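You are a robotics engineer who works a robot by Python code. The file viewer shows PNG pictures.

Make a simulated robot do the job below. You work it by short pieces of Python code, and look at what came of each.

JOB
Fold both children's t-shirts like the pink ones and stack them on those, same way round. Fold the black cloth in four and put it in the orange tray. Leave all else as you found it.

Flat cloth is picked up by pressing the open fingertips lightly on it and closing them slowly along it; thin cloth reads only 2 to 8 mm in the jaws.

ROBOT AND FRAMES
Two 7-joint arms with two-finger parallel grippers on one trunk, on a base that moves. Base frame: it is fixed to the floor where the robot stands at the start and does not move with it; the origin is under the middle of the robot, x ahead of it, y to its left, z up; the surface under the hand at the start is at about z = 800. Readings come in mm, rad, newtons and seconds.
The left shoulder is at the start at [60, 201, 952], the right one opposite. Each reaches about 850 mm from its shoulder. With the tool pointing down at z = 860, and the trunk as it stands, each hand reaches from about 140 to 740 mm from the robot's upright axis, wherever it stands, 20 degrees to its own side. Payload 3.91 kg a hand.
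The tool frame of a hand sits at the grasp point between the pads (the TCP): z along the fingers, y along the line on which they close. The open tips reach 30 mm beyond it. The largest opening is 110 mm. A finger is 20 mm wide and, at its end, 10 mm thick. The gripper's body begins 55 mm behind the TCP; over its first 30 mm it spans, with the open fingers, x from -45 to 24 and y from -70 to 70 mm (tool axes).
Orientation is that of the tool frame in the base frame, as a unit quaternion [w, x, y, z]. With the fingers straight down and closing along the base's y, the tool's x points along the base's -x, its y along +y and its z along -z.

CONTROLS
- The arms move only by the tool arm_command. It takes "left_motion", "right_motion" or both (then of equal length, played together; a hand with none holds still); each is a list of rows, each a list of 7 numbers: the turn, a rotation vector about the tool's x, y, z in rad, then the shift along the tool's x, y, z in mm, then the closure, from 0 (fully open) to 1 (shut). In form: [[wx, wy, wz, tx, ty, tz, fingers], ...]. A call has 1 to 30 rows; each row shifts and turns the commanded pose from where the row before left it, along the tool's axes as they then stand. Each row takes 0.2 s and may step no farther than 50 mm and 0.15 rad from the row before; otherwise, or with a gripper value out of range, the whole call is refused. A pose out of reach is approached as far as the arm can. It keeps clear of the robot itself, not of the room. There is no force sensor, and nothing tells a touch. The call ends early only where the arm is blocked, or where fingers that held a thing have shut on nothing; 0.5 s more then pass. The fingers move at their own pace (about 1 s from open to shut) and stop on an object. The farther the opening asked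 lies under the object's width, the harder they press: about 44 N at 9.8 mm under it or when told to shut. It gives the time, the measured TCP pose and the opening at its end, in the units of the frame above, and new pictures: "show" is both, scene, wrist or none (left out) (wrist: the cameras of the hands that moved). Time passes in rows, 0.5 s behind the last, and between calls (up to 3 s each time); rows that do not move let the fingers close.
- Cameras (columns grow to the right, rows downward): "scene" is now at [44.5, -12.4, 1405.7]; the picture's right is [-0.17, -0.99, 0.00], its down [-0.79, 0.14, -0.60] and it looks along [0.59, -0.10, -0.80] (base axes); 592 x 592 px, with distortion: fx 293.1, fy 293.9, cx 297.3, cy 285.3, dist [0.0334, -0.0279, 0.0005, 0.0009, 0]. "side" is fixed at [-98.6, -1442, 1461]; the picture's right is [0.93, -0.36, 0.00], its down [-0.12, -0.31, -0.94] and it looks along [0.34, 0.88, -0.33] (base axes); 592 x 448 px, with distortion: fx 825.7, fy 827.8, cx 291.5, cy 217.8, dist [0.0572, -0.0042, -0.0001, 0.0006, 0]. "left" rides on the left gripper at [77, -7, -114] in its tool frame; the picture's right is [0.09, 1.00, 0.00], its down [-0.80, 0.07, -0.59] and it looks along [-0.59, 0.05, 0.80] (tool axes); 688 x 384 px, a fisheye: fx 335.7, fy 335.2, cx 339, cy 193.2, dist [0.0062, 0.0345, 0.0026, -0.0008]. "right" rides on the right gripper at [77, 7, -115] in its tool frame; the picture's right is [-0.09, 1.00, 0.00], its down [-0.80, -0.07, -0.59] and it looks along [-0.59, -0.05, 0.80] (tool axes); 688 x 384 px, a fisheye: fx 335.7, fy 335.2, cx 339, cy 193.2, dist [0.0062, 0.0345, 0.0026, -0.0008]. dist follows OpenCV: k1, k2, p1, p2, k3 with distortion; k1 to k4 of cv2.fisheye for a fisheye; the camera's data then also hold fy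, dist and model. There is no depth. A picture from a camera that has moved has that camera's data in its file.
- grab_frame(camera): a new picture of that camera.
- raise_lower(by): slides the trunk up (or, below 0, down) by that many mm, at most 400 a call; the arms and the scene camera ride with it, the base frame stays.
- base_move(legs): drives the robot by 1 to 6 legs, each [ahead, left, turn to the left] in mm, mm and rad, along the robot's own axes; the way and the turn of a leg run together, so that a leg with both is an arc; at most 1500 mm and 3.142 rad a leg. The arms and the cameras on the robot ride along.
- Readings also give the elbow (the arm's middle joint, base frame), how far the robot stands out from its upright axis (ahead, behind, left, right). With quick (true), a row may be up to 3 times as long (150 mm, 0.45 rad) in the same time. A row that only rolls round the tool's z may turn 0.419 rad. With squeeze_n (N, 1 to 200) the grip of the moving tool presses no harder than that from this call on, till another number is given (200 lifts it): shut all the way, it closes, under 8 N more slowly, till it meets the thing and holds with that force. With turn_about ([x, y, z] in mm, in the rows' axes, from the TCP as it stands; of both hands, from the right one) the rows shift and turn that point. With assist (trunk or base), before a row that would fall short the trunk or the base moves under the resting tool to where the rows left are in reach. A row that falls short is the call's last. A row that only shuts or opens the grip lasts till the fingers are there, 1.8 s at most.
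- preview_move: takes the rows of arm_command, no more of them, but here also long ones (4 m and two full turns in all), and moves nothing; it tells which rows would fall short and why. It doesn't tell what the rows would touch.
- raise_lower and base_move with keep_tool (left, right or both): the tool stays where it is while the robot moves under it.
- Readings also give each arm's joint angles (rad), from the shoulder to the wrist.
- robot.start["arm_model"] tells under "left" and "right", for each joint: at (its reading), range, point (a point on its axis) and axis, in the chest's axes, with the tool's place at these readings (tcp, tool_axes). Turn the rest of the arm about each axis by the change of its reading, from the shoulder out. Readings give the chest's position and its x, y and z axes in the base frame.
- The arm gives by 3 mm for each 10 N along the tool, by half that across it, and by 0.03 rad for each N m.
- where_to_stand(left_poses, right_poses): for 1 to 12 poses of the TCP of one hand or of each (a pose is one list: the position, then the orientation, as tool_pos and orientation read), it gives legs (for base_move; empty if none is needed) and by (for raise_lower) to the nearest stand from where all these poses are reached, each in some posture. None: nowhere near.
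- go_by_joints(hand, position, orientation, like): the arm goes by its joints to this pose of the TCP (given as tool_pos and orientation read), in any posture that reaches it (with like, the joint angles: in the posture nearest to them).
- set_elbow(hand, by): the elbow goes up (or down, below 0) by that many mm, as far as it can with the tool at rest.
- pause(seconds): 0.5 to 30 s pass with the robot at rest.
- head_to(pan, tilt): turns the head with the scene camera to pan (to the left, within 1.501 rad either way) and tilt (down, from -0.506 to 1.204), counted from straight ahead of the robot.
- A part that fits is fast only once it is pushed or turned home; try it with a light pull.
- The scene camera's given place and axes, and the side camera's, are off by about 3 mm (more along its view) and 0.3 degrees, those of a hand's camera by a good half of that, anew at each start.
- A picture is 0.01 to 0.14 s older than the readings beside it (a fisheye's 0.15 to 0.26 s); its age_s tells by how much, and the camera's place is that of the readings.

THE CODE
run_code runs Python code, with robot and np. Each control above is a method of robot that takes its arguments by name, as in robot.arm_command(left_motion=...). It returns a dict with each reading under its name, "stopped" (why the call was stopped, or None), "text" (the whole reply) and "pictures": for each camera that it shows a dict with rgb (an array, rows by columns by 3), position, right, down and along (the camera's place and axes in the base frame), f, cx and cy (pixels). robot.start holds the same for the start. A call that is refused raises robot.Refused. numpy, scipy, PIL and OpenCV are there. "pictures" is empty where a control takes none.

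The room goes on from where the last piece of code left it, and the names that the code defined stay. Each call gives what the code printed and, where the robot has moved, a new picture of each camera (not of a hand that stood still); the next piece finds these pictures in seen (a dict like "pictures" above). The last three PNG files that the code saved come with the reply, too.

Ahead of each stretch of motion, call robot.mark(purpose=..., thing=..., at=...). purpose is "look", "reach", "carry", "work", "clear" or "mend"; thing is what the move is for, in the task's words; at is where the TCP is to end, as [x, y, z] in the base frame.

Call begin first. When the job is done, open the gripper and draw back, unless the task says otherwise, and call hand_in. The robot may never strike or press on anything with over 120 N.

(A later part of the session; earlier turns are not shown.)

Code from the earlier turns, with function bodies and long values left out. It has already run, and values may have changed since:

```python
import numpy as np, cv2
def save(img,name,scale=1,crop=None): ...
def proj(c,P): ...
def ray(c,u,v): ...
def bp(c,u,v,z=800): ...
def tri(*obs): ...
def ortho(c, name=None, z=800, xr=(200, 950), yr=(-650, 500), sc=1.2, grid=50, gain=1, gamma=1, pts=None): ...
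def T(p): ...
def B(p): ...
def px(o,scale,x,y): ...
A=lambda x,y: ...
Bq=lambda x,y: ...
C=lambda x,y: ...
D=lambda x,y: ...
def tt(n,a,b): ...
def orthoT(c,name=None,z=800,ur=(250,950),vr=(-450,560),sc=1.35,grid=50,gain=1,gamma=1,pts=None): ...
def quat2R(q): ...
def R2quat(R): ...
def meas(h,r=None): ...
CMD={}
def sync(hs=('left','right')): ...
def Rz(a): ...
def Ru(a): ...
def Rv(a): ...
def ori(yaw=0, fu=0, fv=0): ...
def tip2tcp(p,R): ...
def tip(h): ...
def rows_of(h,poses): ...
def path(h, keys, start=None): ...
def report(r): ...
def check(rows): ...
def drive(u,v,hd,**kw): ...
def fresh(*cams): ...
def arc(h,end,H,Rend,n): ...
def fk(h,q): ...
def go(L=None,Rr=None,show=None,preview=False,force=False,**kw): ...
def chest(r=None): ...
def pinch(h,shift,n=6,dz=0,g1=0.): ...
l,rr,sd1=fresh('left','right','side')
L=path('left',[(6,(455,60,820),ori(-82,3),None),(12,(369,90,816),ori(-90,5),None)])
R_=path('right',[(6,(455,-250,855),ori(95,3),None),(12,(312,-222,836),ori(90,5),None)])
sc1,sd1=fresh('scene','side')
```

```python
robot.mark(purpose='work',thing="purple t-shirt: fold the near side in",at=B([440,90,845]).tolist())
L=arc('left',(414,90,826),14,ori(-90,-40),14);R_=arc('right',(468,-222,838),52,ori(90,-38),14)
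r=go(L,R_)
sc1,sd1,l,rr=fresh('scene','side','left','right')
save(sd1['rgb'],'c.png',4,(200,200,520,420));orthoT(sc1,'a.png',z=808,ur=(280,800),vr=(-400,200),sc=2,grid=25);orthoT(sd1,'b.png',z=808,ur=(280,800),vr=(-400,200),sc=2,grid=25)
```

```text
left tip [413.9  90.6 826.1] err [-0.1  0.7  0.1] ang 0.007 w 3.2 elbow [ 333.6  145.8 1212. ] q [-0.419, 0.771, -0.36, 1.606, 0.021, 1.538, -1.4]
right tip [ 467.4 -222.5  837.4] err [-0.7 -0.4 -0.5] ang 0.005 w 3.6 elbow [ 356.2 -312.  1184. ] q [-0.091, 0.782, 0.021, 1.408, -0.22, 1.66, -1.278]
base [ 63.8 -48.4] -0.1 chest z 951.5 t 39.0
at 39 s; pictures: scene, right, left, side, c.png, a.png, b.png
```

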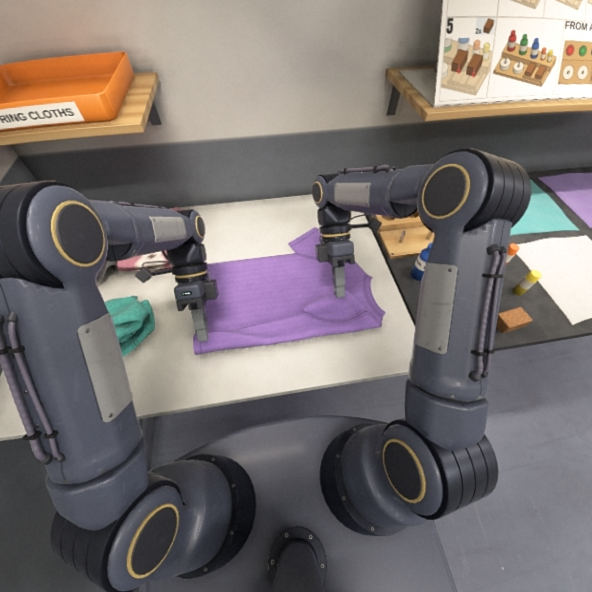

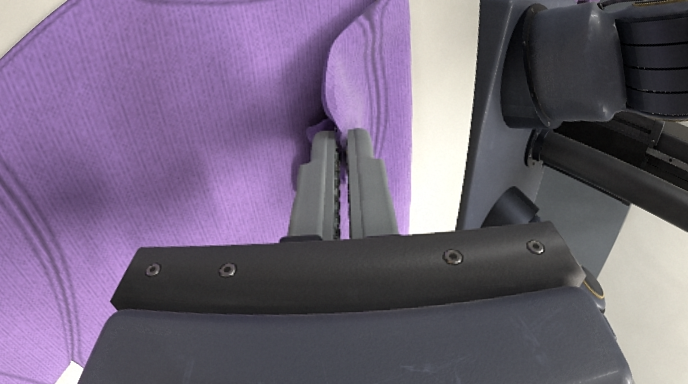

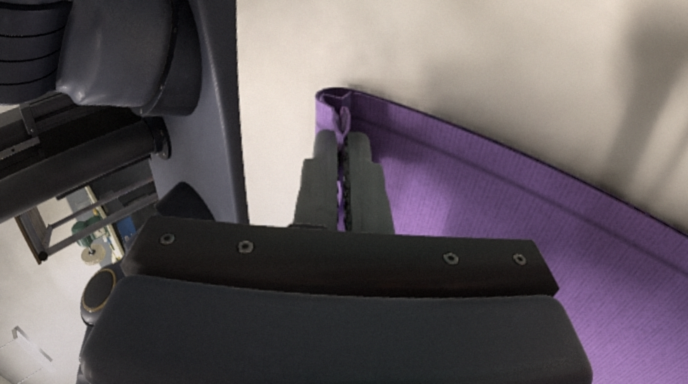

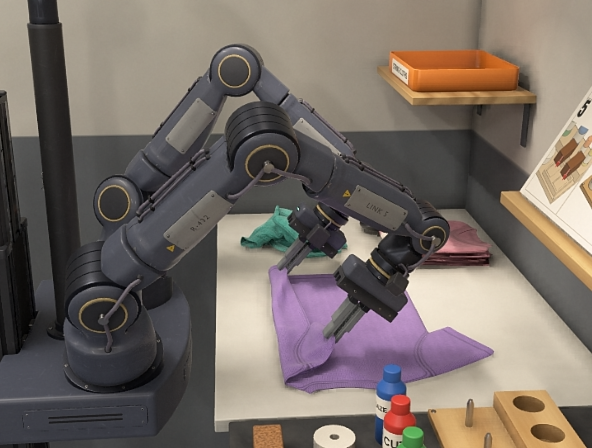

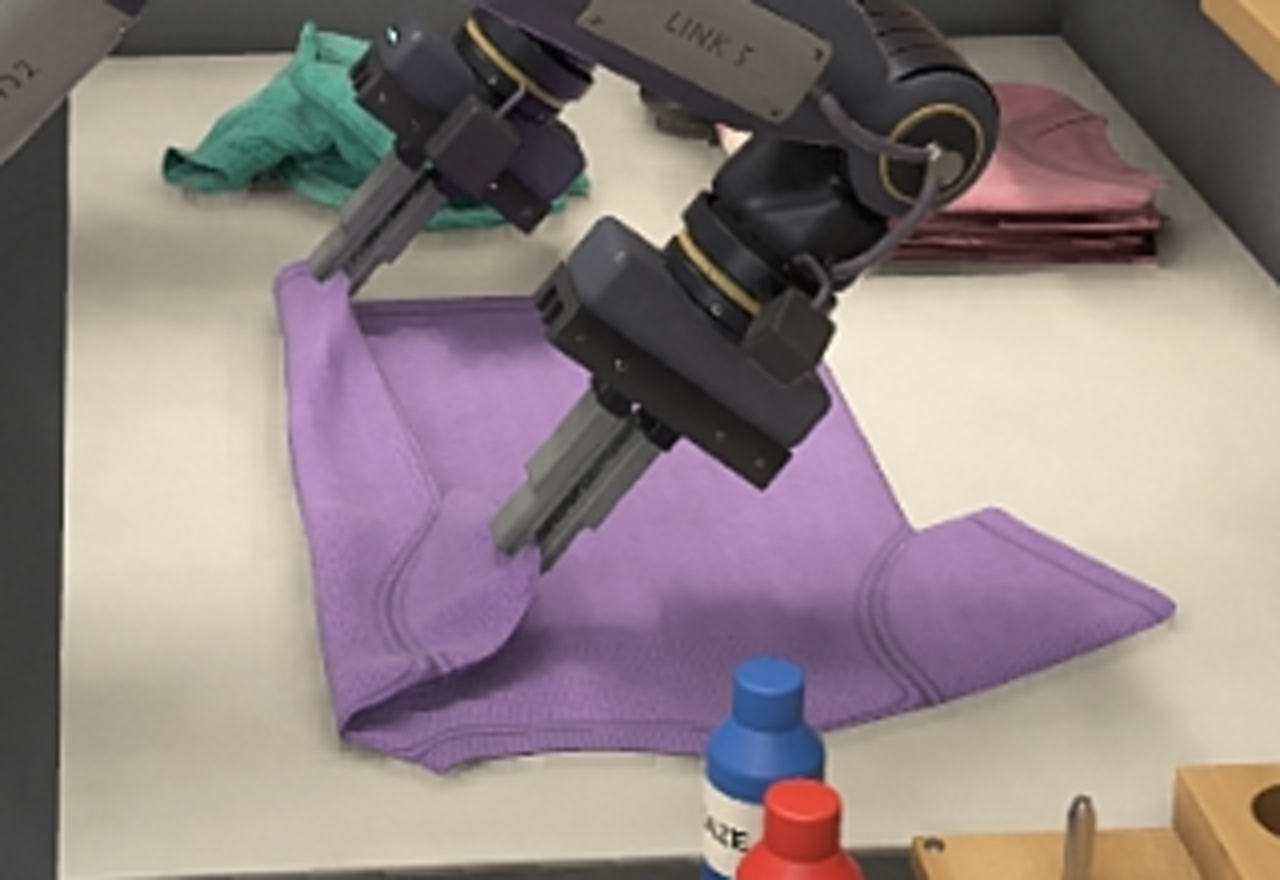

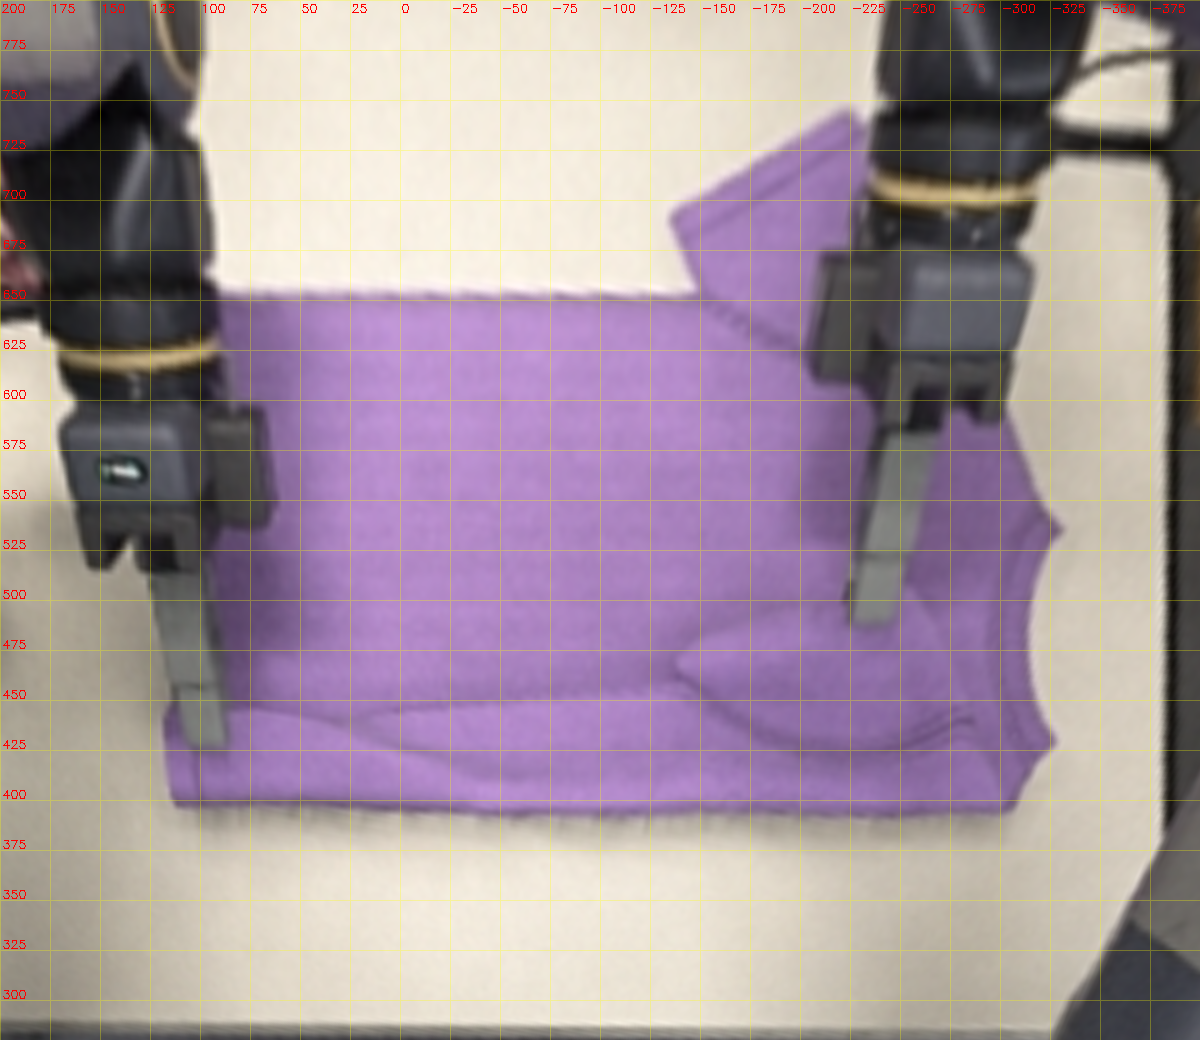

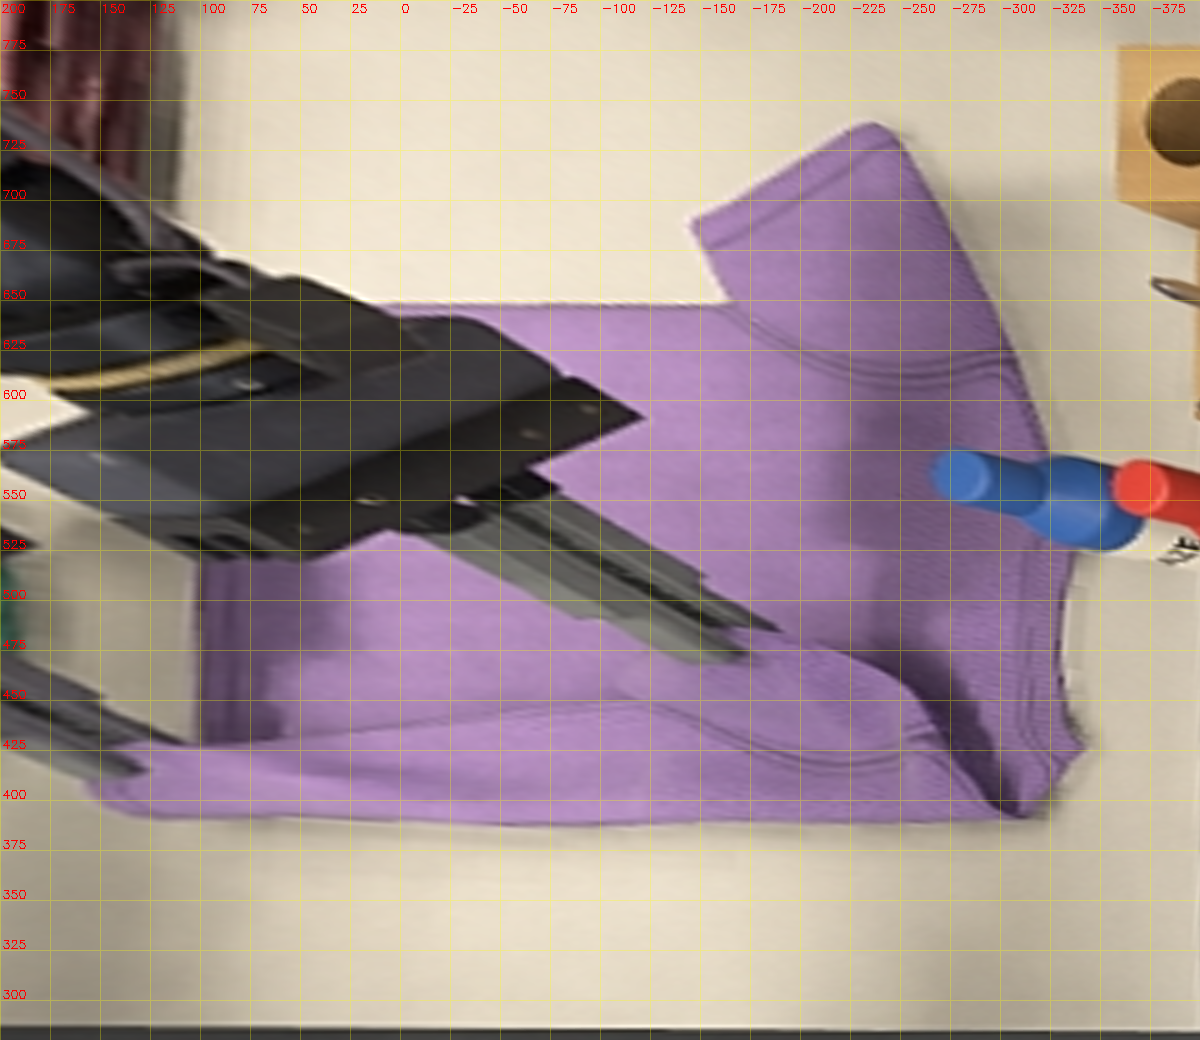

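```python
robot.mark(purpose='clear',thing="purple t-shirt",at=B([500,90,880]).tolist())
L=path('left',[(3,(421,90,820),None,None),(3,(421,90,822),None,22),(1,None,None,None),(4,(470,90,850),None,30)])
R_=path('right',[(3,(480,-222,825),None,None),(3,(480,-222,825),None,22),(1,None,None,None),(4,(525,-222,860),None,30)])
L+=path('left',[(4,(560,93,865),ori(-90,-20),34),(5,(637,95,830),ori(-90,-3),34)],L[-1])
R_+=path('right',[(4,(635,-223,868),ori(90,-18),34),(5,(729,-224,830),ori(90,-3),34)],R_[-1])
r=go(L[:11],R_[:11])
robot.mark(purpose='reach',thing="purple t-shirt, far hem corner and sleeve",at=B([637,95,830]).tolist())
r=go(L[11:],R_[11:])
sc1,sd1,l,rr=fresh('scene','side','left','right')
save(sd1['rgb'],'c.png',4,(200,200,520,420))
orthoT(l,'a.png',z=805,ur=(560,700),vr=(20,160),sc=4,grid=10);orthoT(rr,'b.png',z=805,ur=(650,790),vr=(-290,-150),sc=4,grid=10)
```

```text
left tip [469.8  90.9 849.6] err [-0.1  1.  -0.5] ang 0.007 w 29.6 elbow [ 356.5  142.1 1192. ] q [-0.372, 0.855, -0.342, 1.337, 0.019, 1.719, -1.41]
right tip [ 523.9 -222.3  859.2] err [-1.  -0.2 -0.8] ang 0.004 w 28.4 elbow [ 384.3 -297.6 1156. ] q [-0.094, 0.908, 0.023, 1.091, -0.227, 1.854, -1.316]
base [ 63.8 -48.4] -0.1 chest z 951.4 t 47.2
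left tip [636.8  94.7 829.5] err [-0.1 -0.2 -0.5] ang 0.007 w 32.8 elbow [ 360.7  135.  1186. ] q [-0.382, 0.885, -0.394, 1.164, -0.038, 1.225, -1.443]
right tip [ 728. -225.  829.] err [-0.9 -0.8 -1. ] ang 0.005 w 33.2 elbow [ 429.2 -265.8 1086. ] q [-0.099, 1.169, 0.01, 0.508, -0.354, 1.557, -1.435]
base [ 63.8 -48.4] -0.1 chest z 951.5 t 50.3
at 50 s; pictures: scene, right, left, side, c.png, a.png, b.png
```

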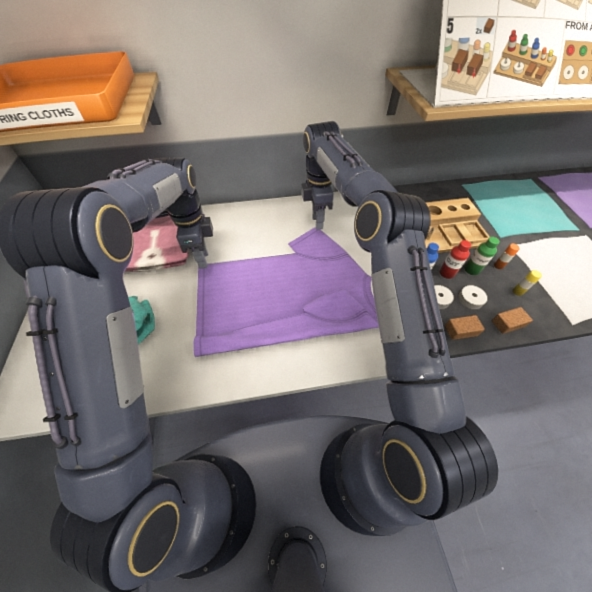

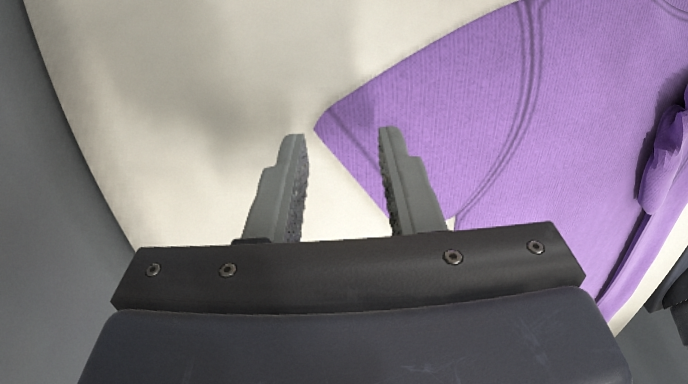

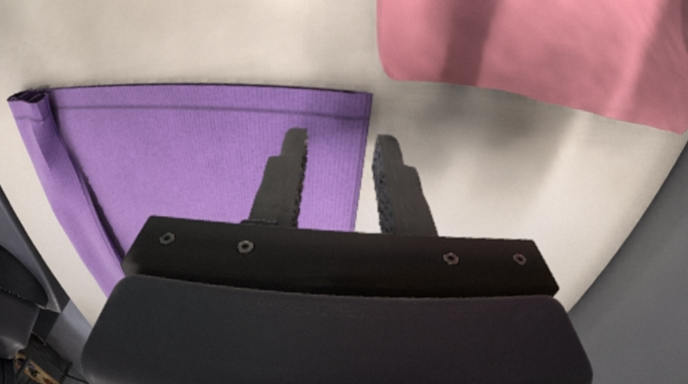

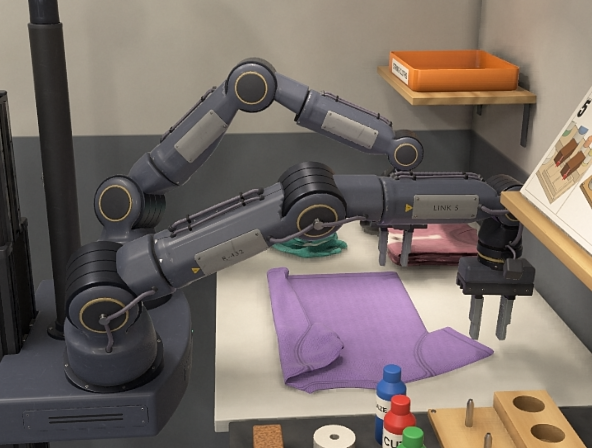

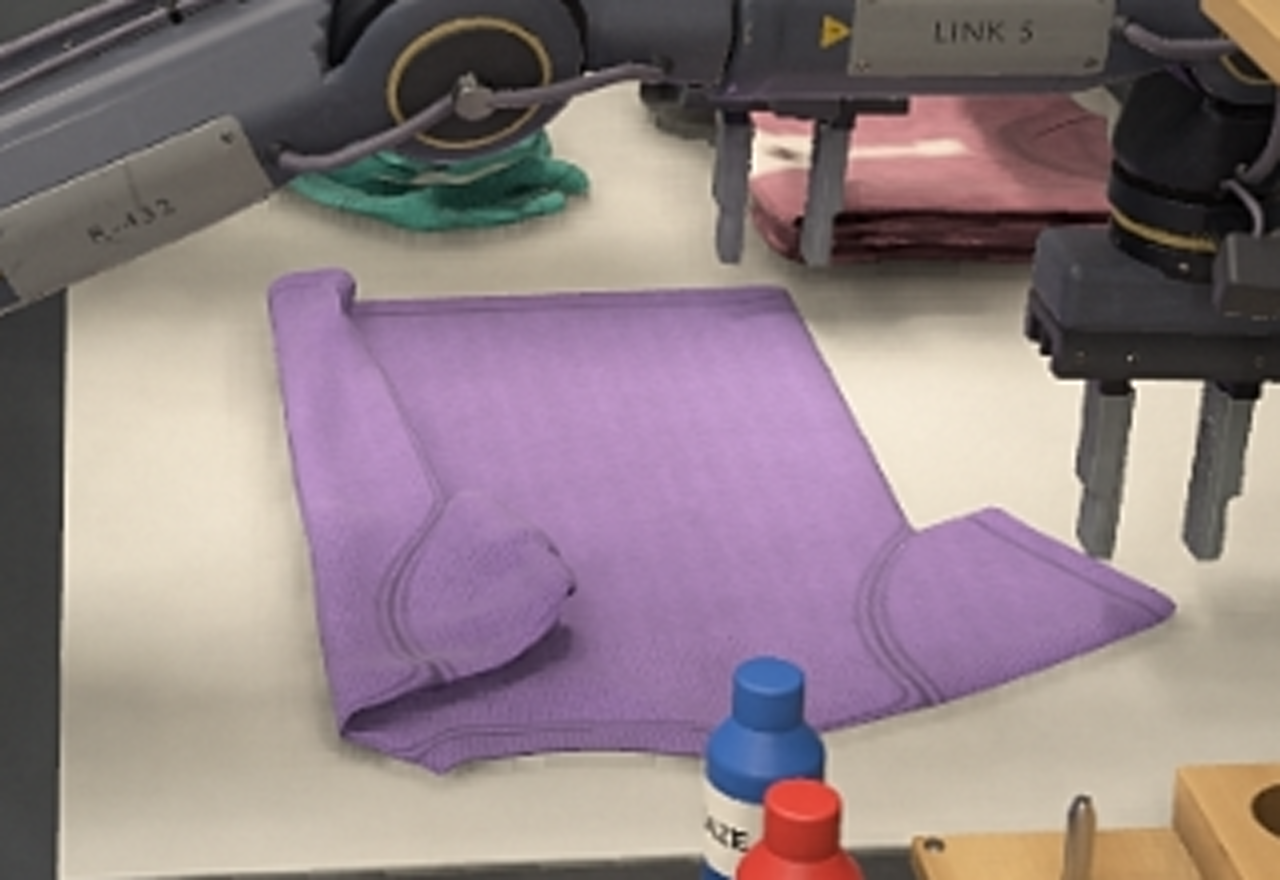

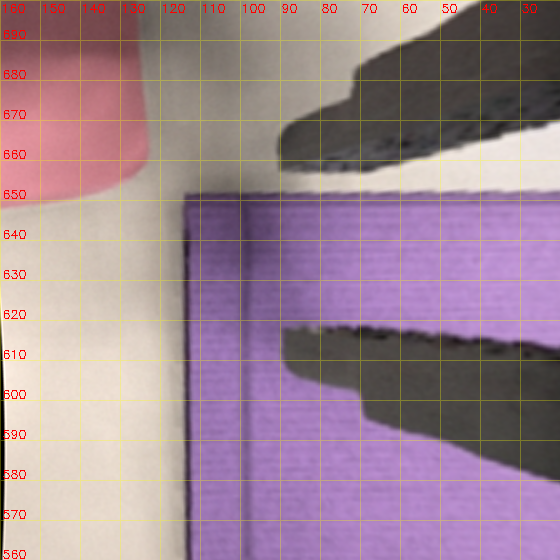

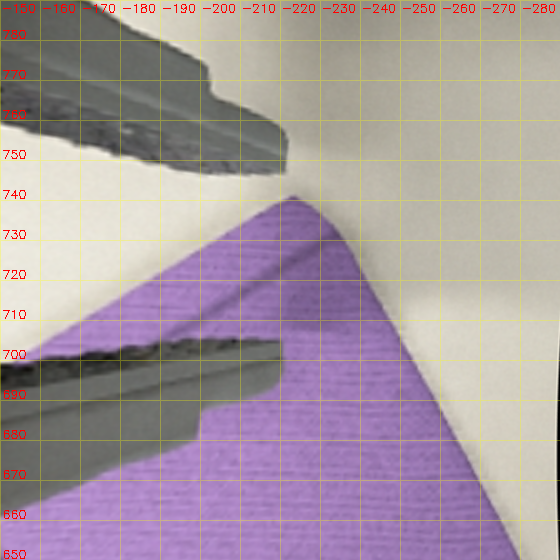

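```python
L=path('left',[(3,(638.5,96,806),None,None),(2,(638.5,96,799.5),None,None)]);R_=path('right',[(3,(727,-222,806),None,None),(2,(727,-222,799.5),None,None)])
go(L,R_)
robot.mark(purpose='work',thing="purple t-shirt: fold the far side in",at=B([520,96,850]).tolist())
r=go(pinch('left',(-15,0,0),n=6),pinch('right',(-15,0,0),n=6))
sc1,sd1,l,rr=fresh('scene','side','left','right')
save(l['rgb'],'a.png',4,(220,40,480,240));save(rr['rgb'],'b.png',4,(220,40,480,240));orthoT(sc1,'c.png',z=808,ur=(280,800),vr=(-400,200),sc=2,grid=25)
```

```text
left tip [638.   95.7 801.1] err [-0.4 -0.2  1.6] ang 0.007 w 32.8 elbow [ 371.4  133.9 1176. ] q [-0.36, 0.923, -0.384, 1.185, -0.038, 1.162, -1.447]
right tip [ 725.9 -222.6  801.1] err [-1.1 -0.5  1.6] ang 0.005 w 33.2 elbow [ 430.  -268.7 1083. ] q [-0.087, 1.176, 0.009, 0.583, -0.356, 1.473, -1.417]
base [ 63.8 -48.4] -0.1 chest z 951.7 t 51.7
left tip [624.3  95.4 801.7] err [ 0.7 -0.5  2.2] ang 0.007 w 2.4 elbow [ 361.3  136.2 1186. ] q [-0.375, 0.883, -0.386, 1.262, -0.045, 1.124, -1.438]
right tip [ 710.8 -222.4  800.9] err [-1.2 -0.4  1.4] ang 0.003 w 2.8 elbow [ 419.9 -276.8 1104. ] q [-0.089, 1.103, 0.009, 0.731, -0.358, 1.401, -1.389]
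base [ 63.8 -48.4] -0.1 chest z 951.5 t 53.4
at 54 s; pictures: scene, right, left, side, a.png, b.png, c.png
```

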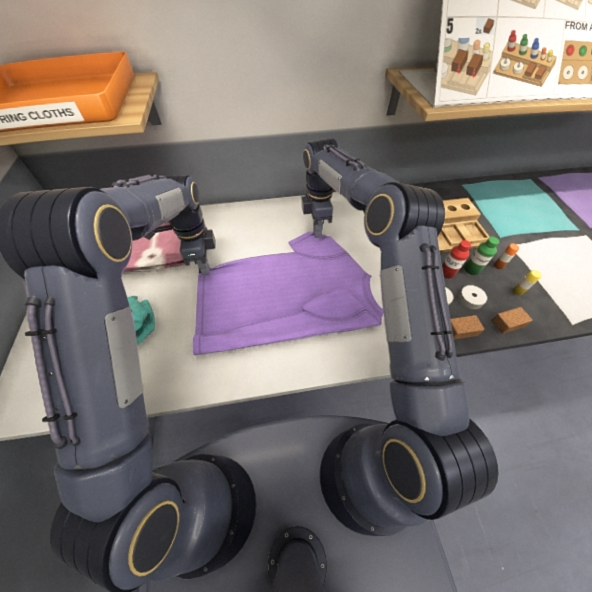

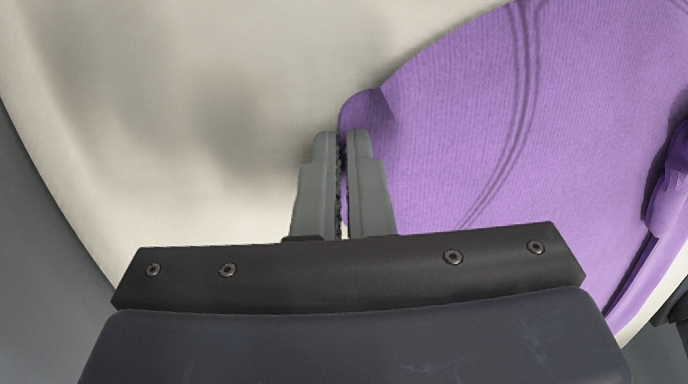

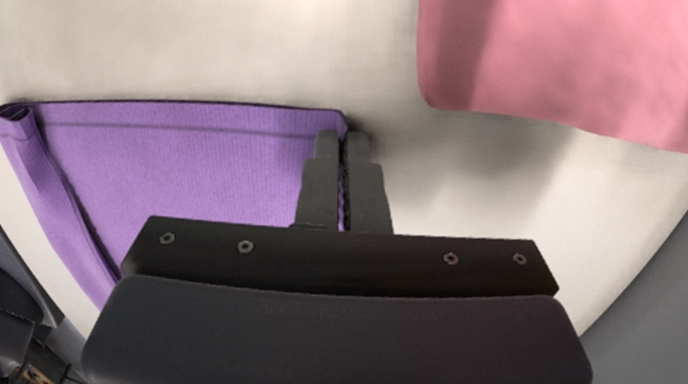

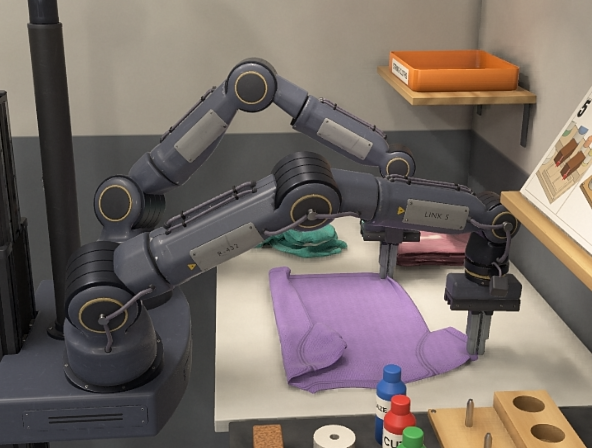

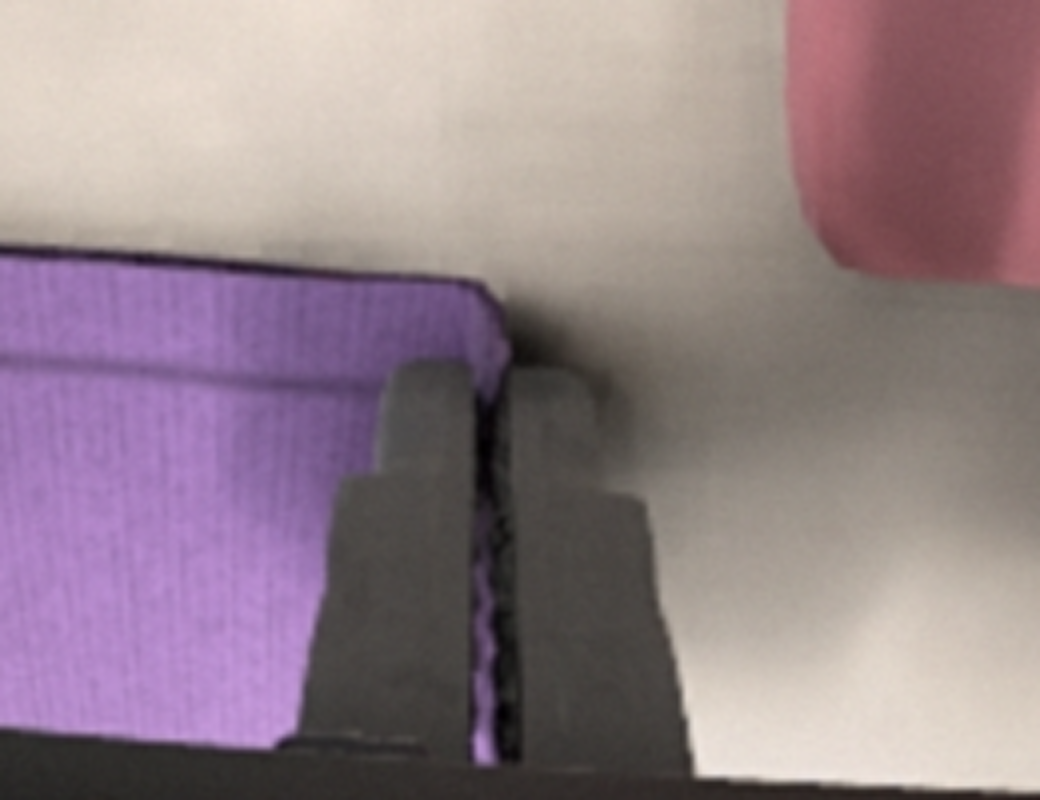

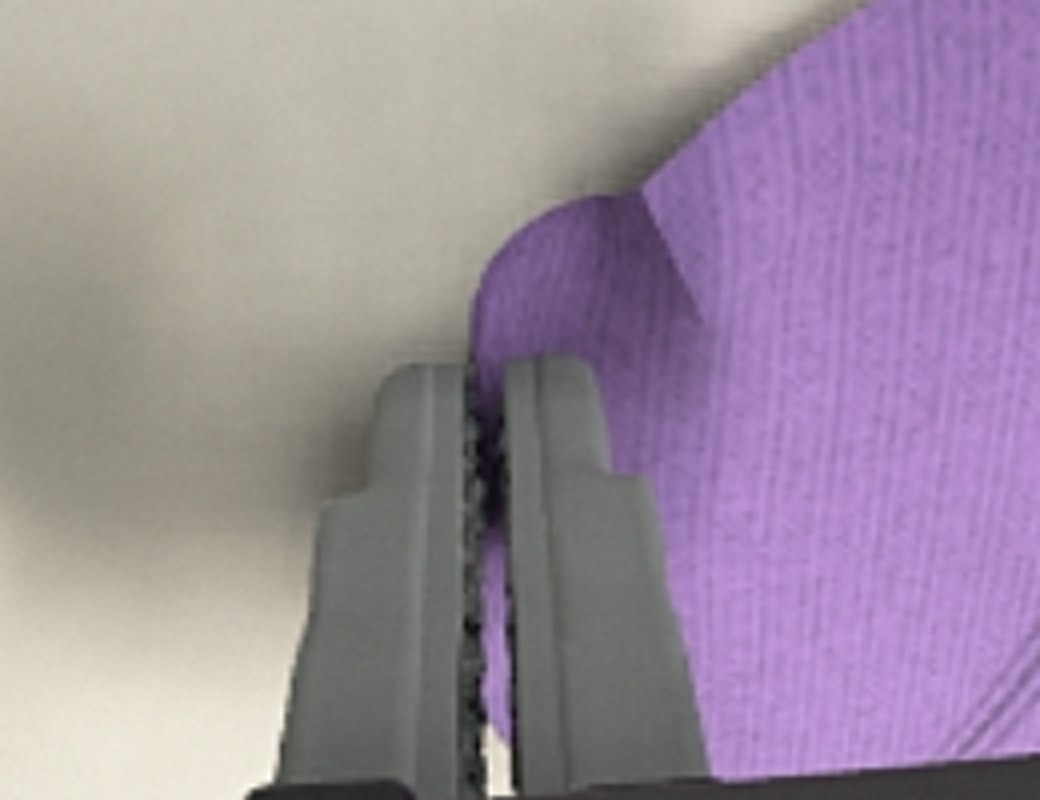

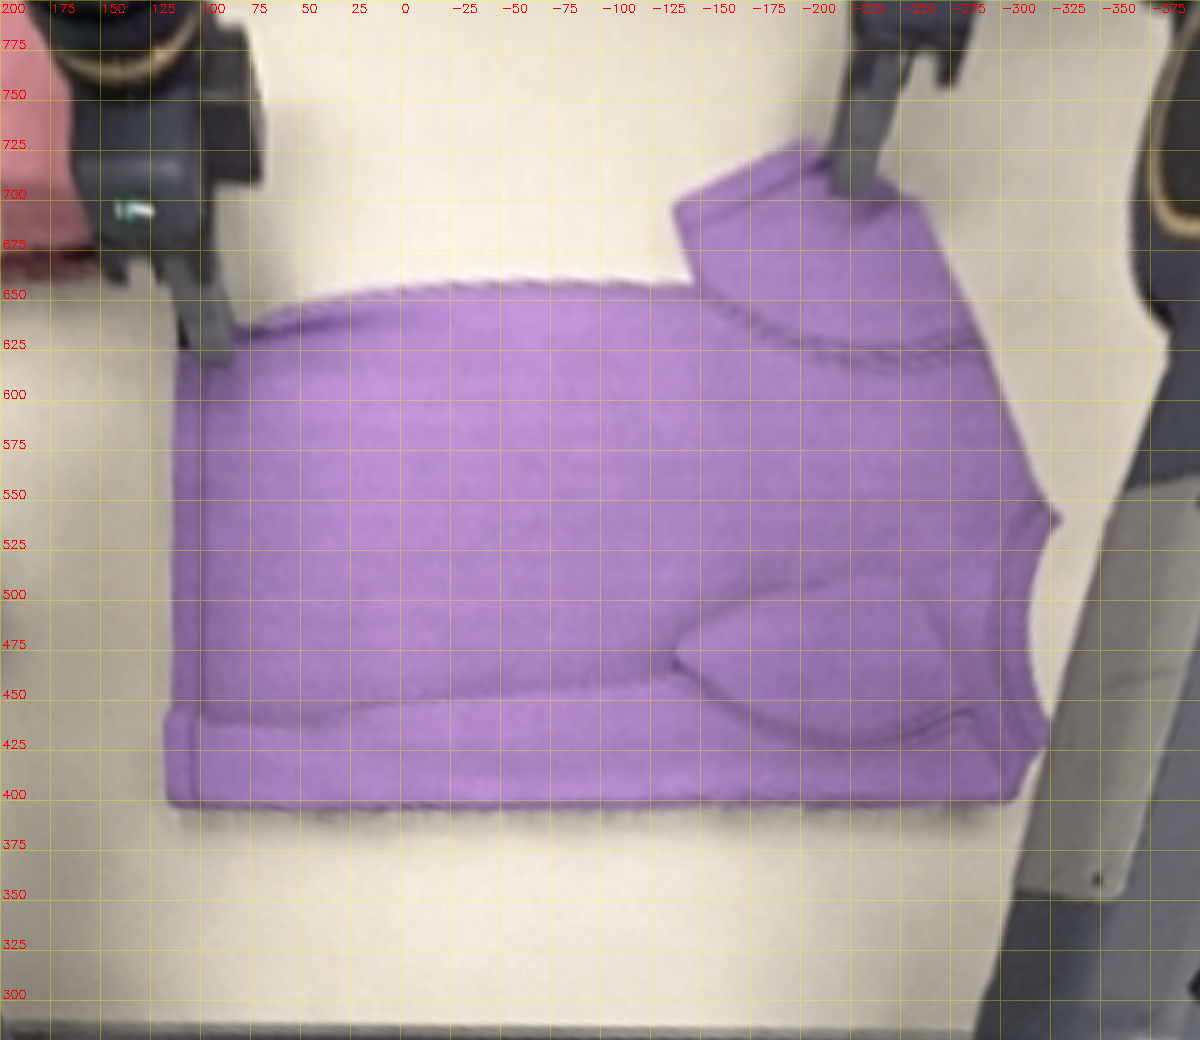

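```python
L=arc('left',(545,96,824),24,ori(-90,40),16);R_=arc('right',(460,-222,846),92,ori(90,36),16)
r=go(L,R_)
sc1,sd1,l,rr=fresh('scene','side','left','right')
save(sd1['rgb'],'c.png',4,(200,200,520,420));orthoT(sc1,'a.png',z=810,ur=(280,800),vr=(-400,200),sc=2,grid=25);orthoT(sd1,'b.png',z=810,ur=(280,800),vr=(-400,200),sc=2,grid=25)
```

```text
left tip [544.8  96.  823.4] err [-0.3  0.1 -0.6] ang 0.005 w 2.4 elbow [ 221.2   73.6 1264. ] q [-1.054, 0.663, -0.981, 2.241, -0.36, -0.143, -0.969]
right tip [ 458.4 -222.1  845.5] err [-1.5 -0.  -0.4] ang 0.006 w 2.8 elbow [ 160.1 -350.2 1272. ] q [-0.382, 0.131, -0.115, 2.456, -1.599, 0.428, 0.065]
base [ 63.8 -48.4] -0.1 chest z 951.5 t 61.8
at 62 s; pictures: scene, right, left, side, c.png, a.png, b.png
```

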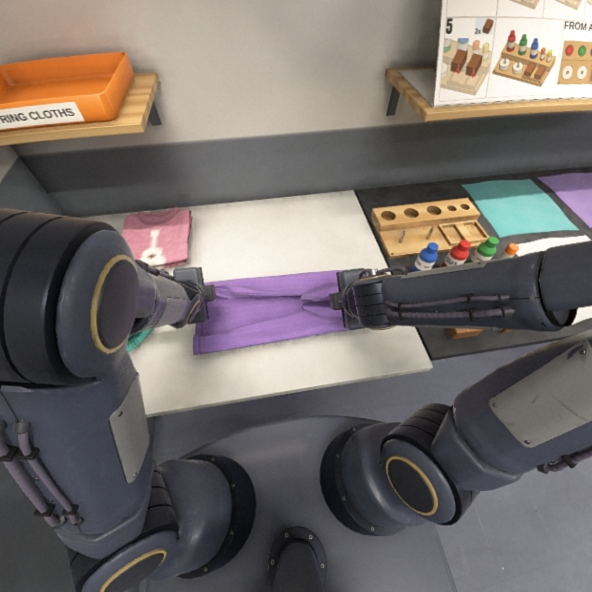

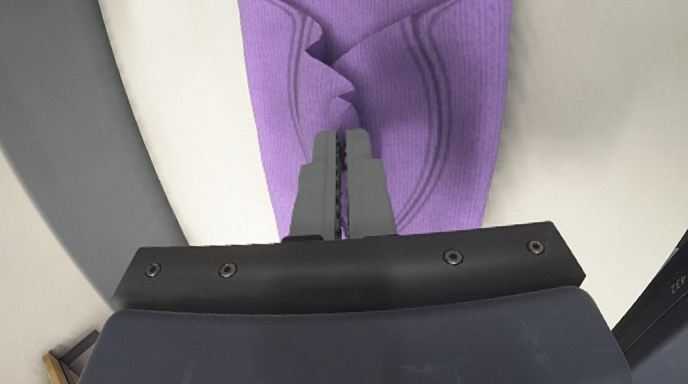

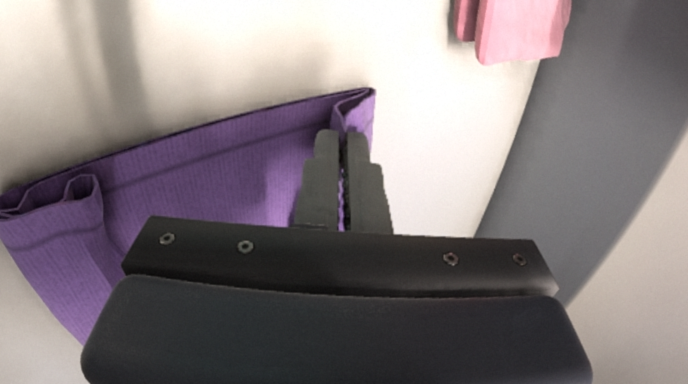

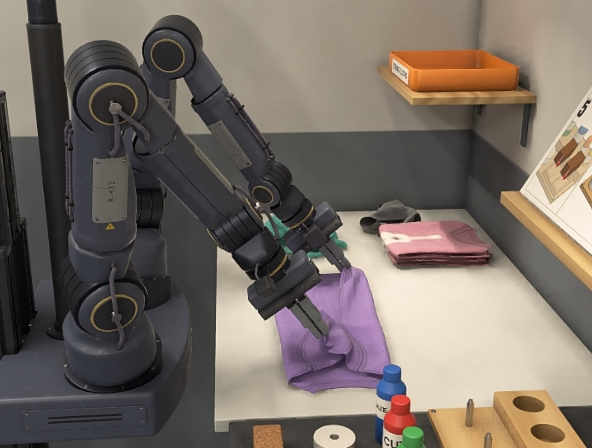

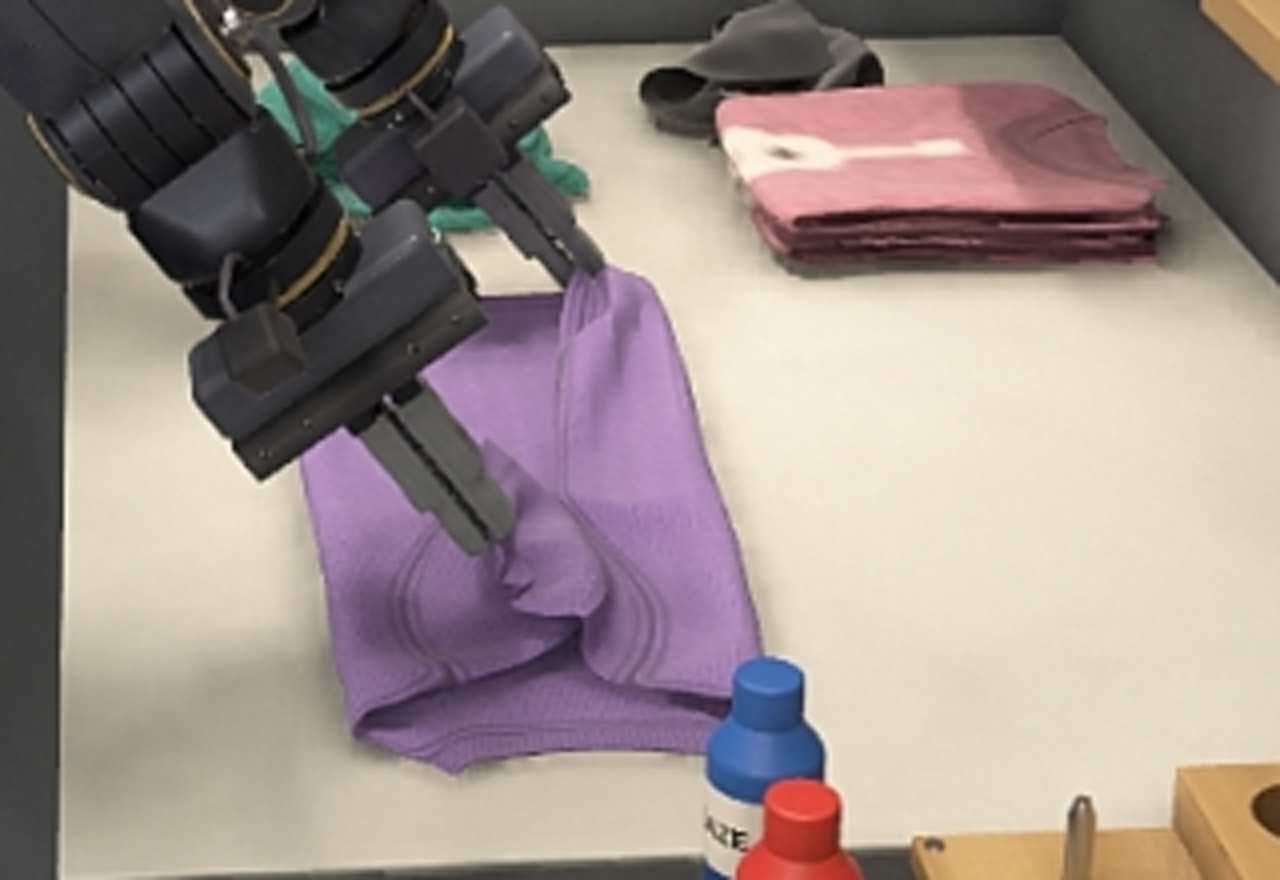

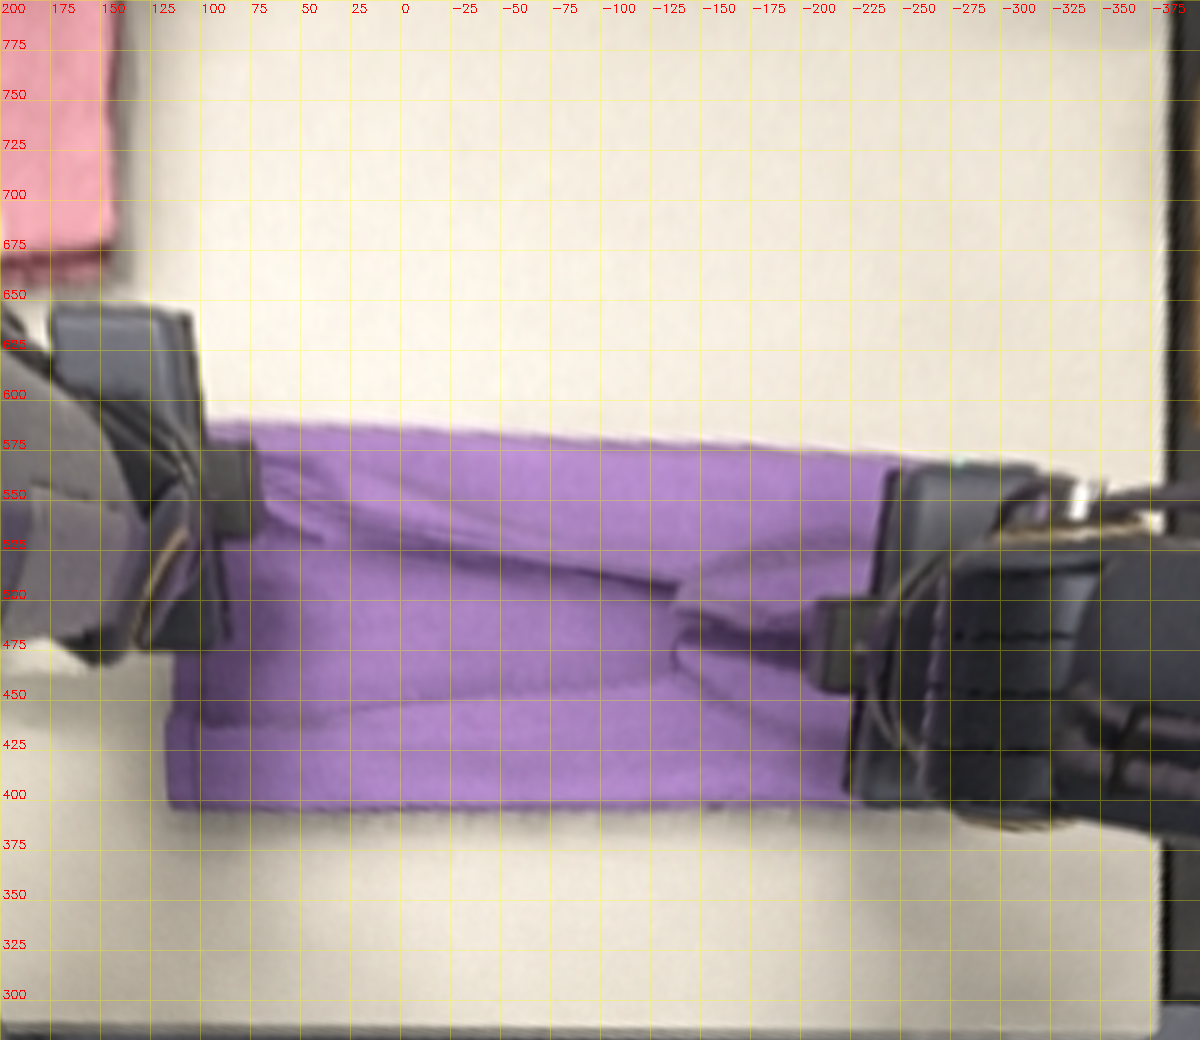

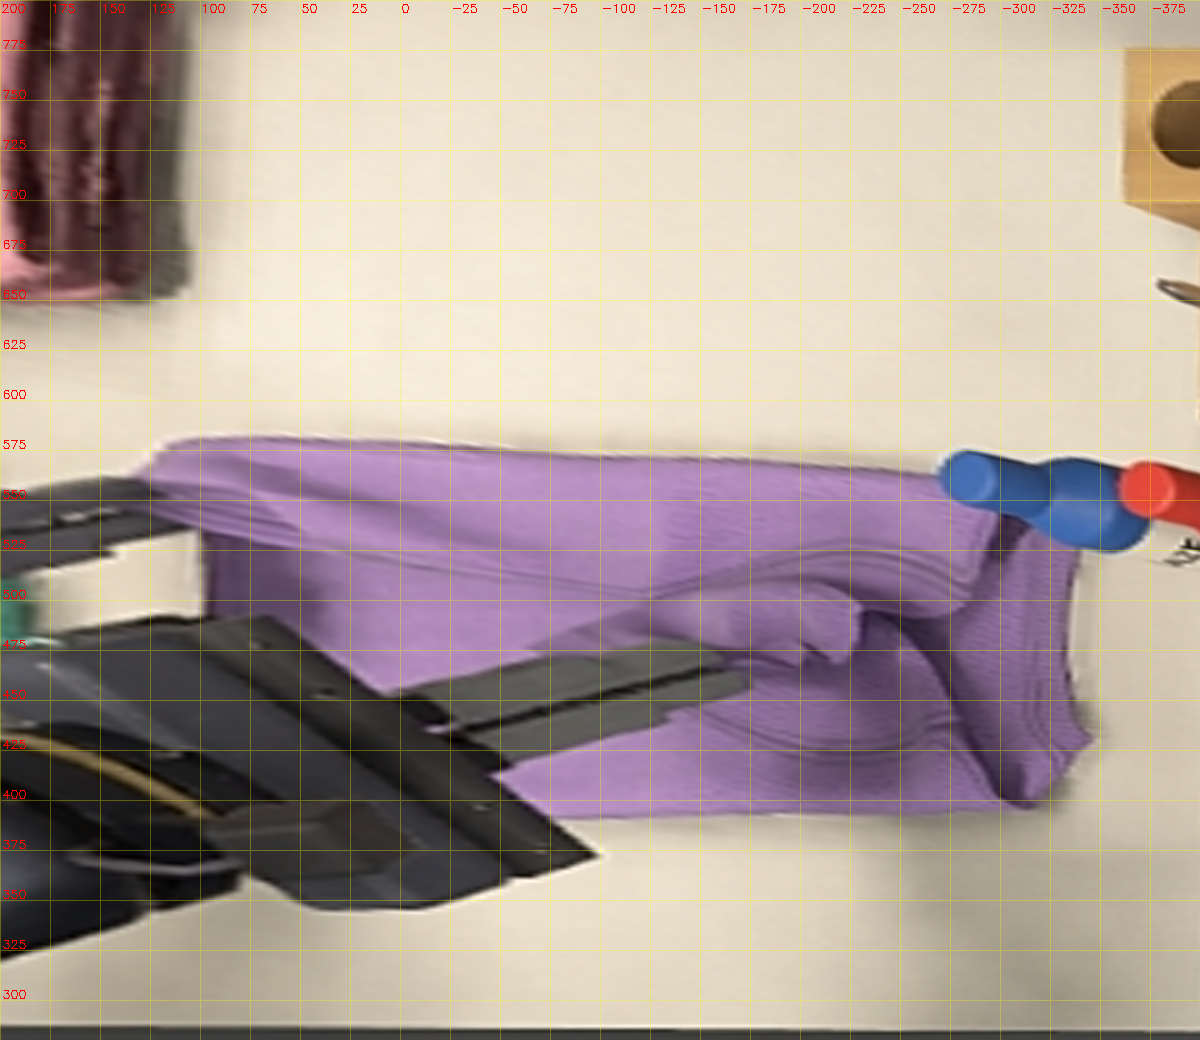

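```python
robot.mark(purpose='clear',thing="purple t-shirt",at=B([465,96,880]).tolist())
L=path('left',[(3,(534,96,819),None,None),(3,(533,96,822),None,20),(1,None,None,None),(5,(485,96,846),None,26),(3,(470,85,885),ori(-90,28),34)])
R_=path('right',[(3,(455,-222,838),None,None),(3,(454,-222,840),None,20),(1,None,None,None),(5,(412,-222,852),ori(90,26),26),(3,(402,-228,890),ori(90,14),34)])
r=go(L,R_)
sc1,sd1,l,rr=fresh('scene','side','left','right')
save(sd1['rgb'],'c.png',6,(240,240,420,410));orthoT(sc1,'a.png',z=810,ur=(280,800),vr=(-400,200),sc=2,grid=25)
```

```text
left tip [469.8  85.3 885.4] err [-0.3  0.4  0.4] ang 0.006 w 34.0 elbow [ 125.7  155.2 1290. ] q [-1.508, 0.342, -1.232, 2.234, -0.337, 0.433, -1.028]
right tip [ 400.7 -227.9  890. ] err [-1.2  0.1 -0. ] ang 0.003 w 34.0 elbow [ 108.7 -370.4 1268. ] q [-0.398, -0.033, -0.059, 2.255, -0.548, 0.871, -0.927]
base [ 63.8 -48.4] -0.1 chest z 951.5 t 70.6
at 71 s; pictures: scene, right, left, side, c.png, a.png
```

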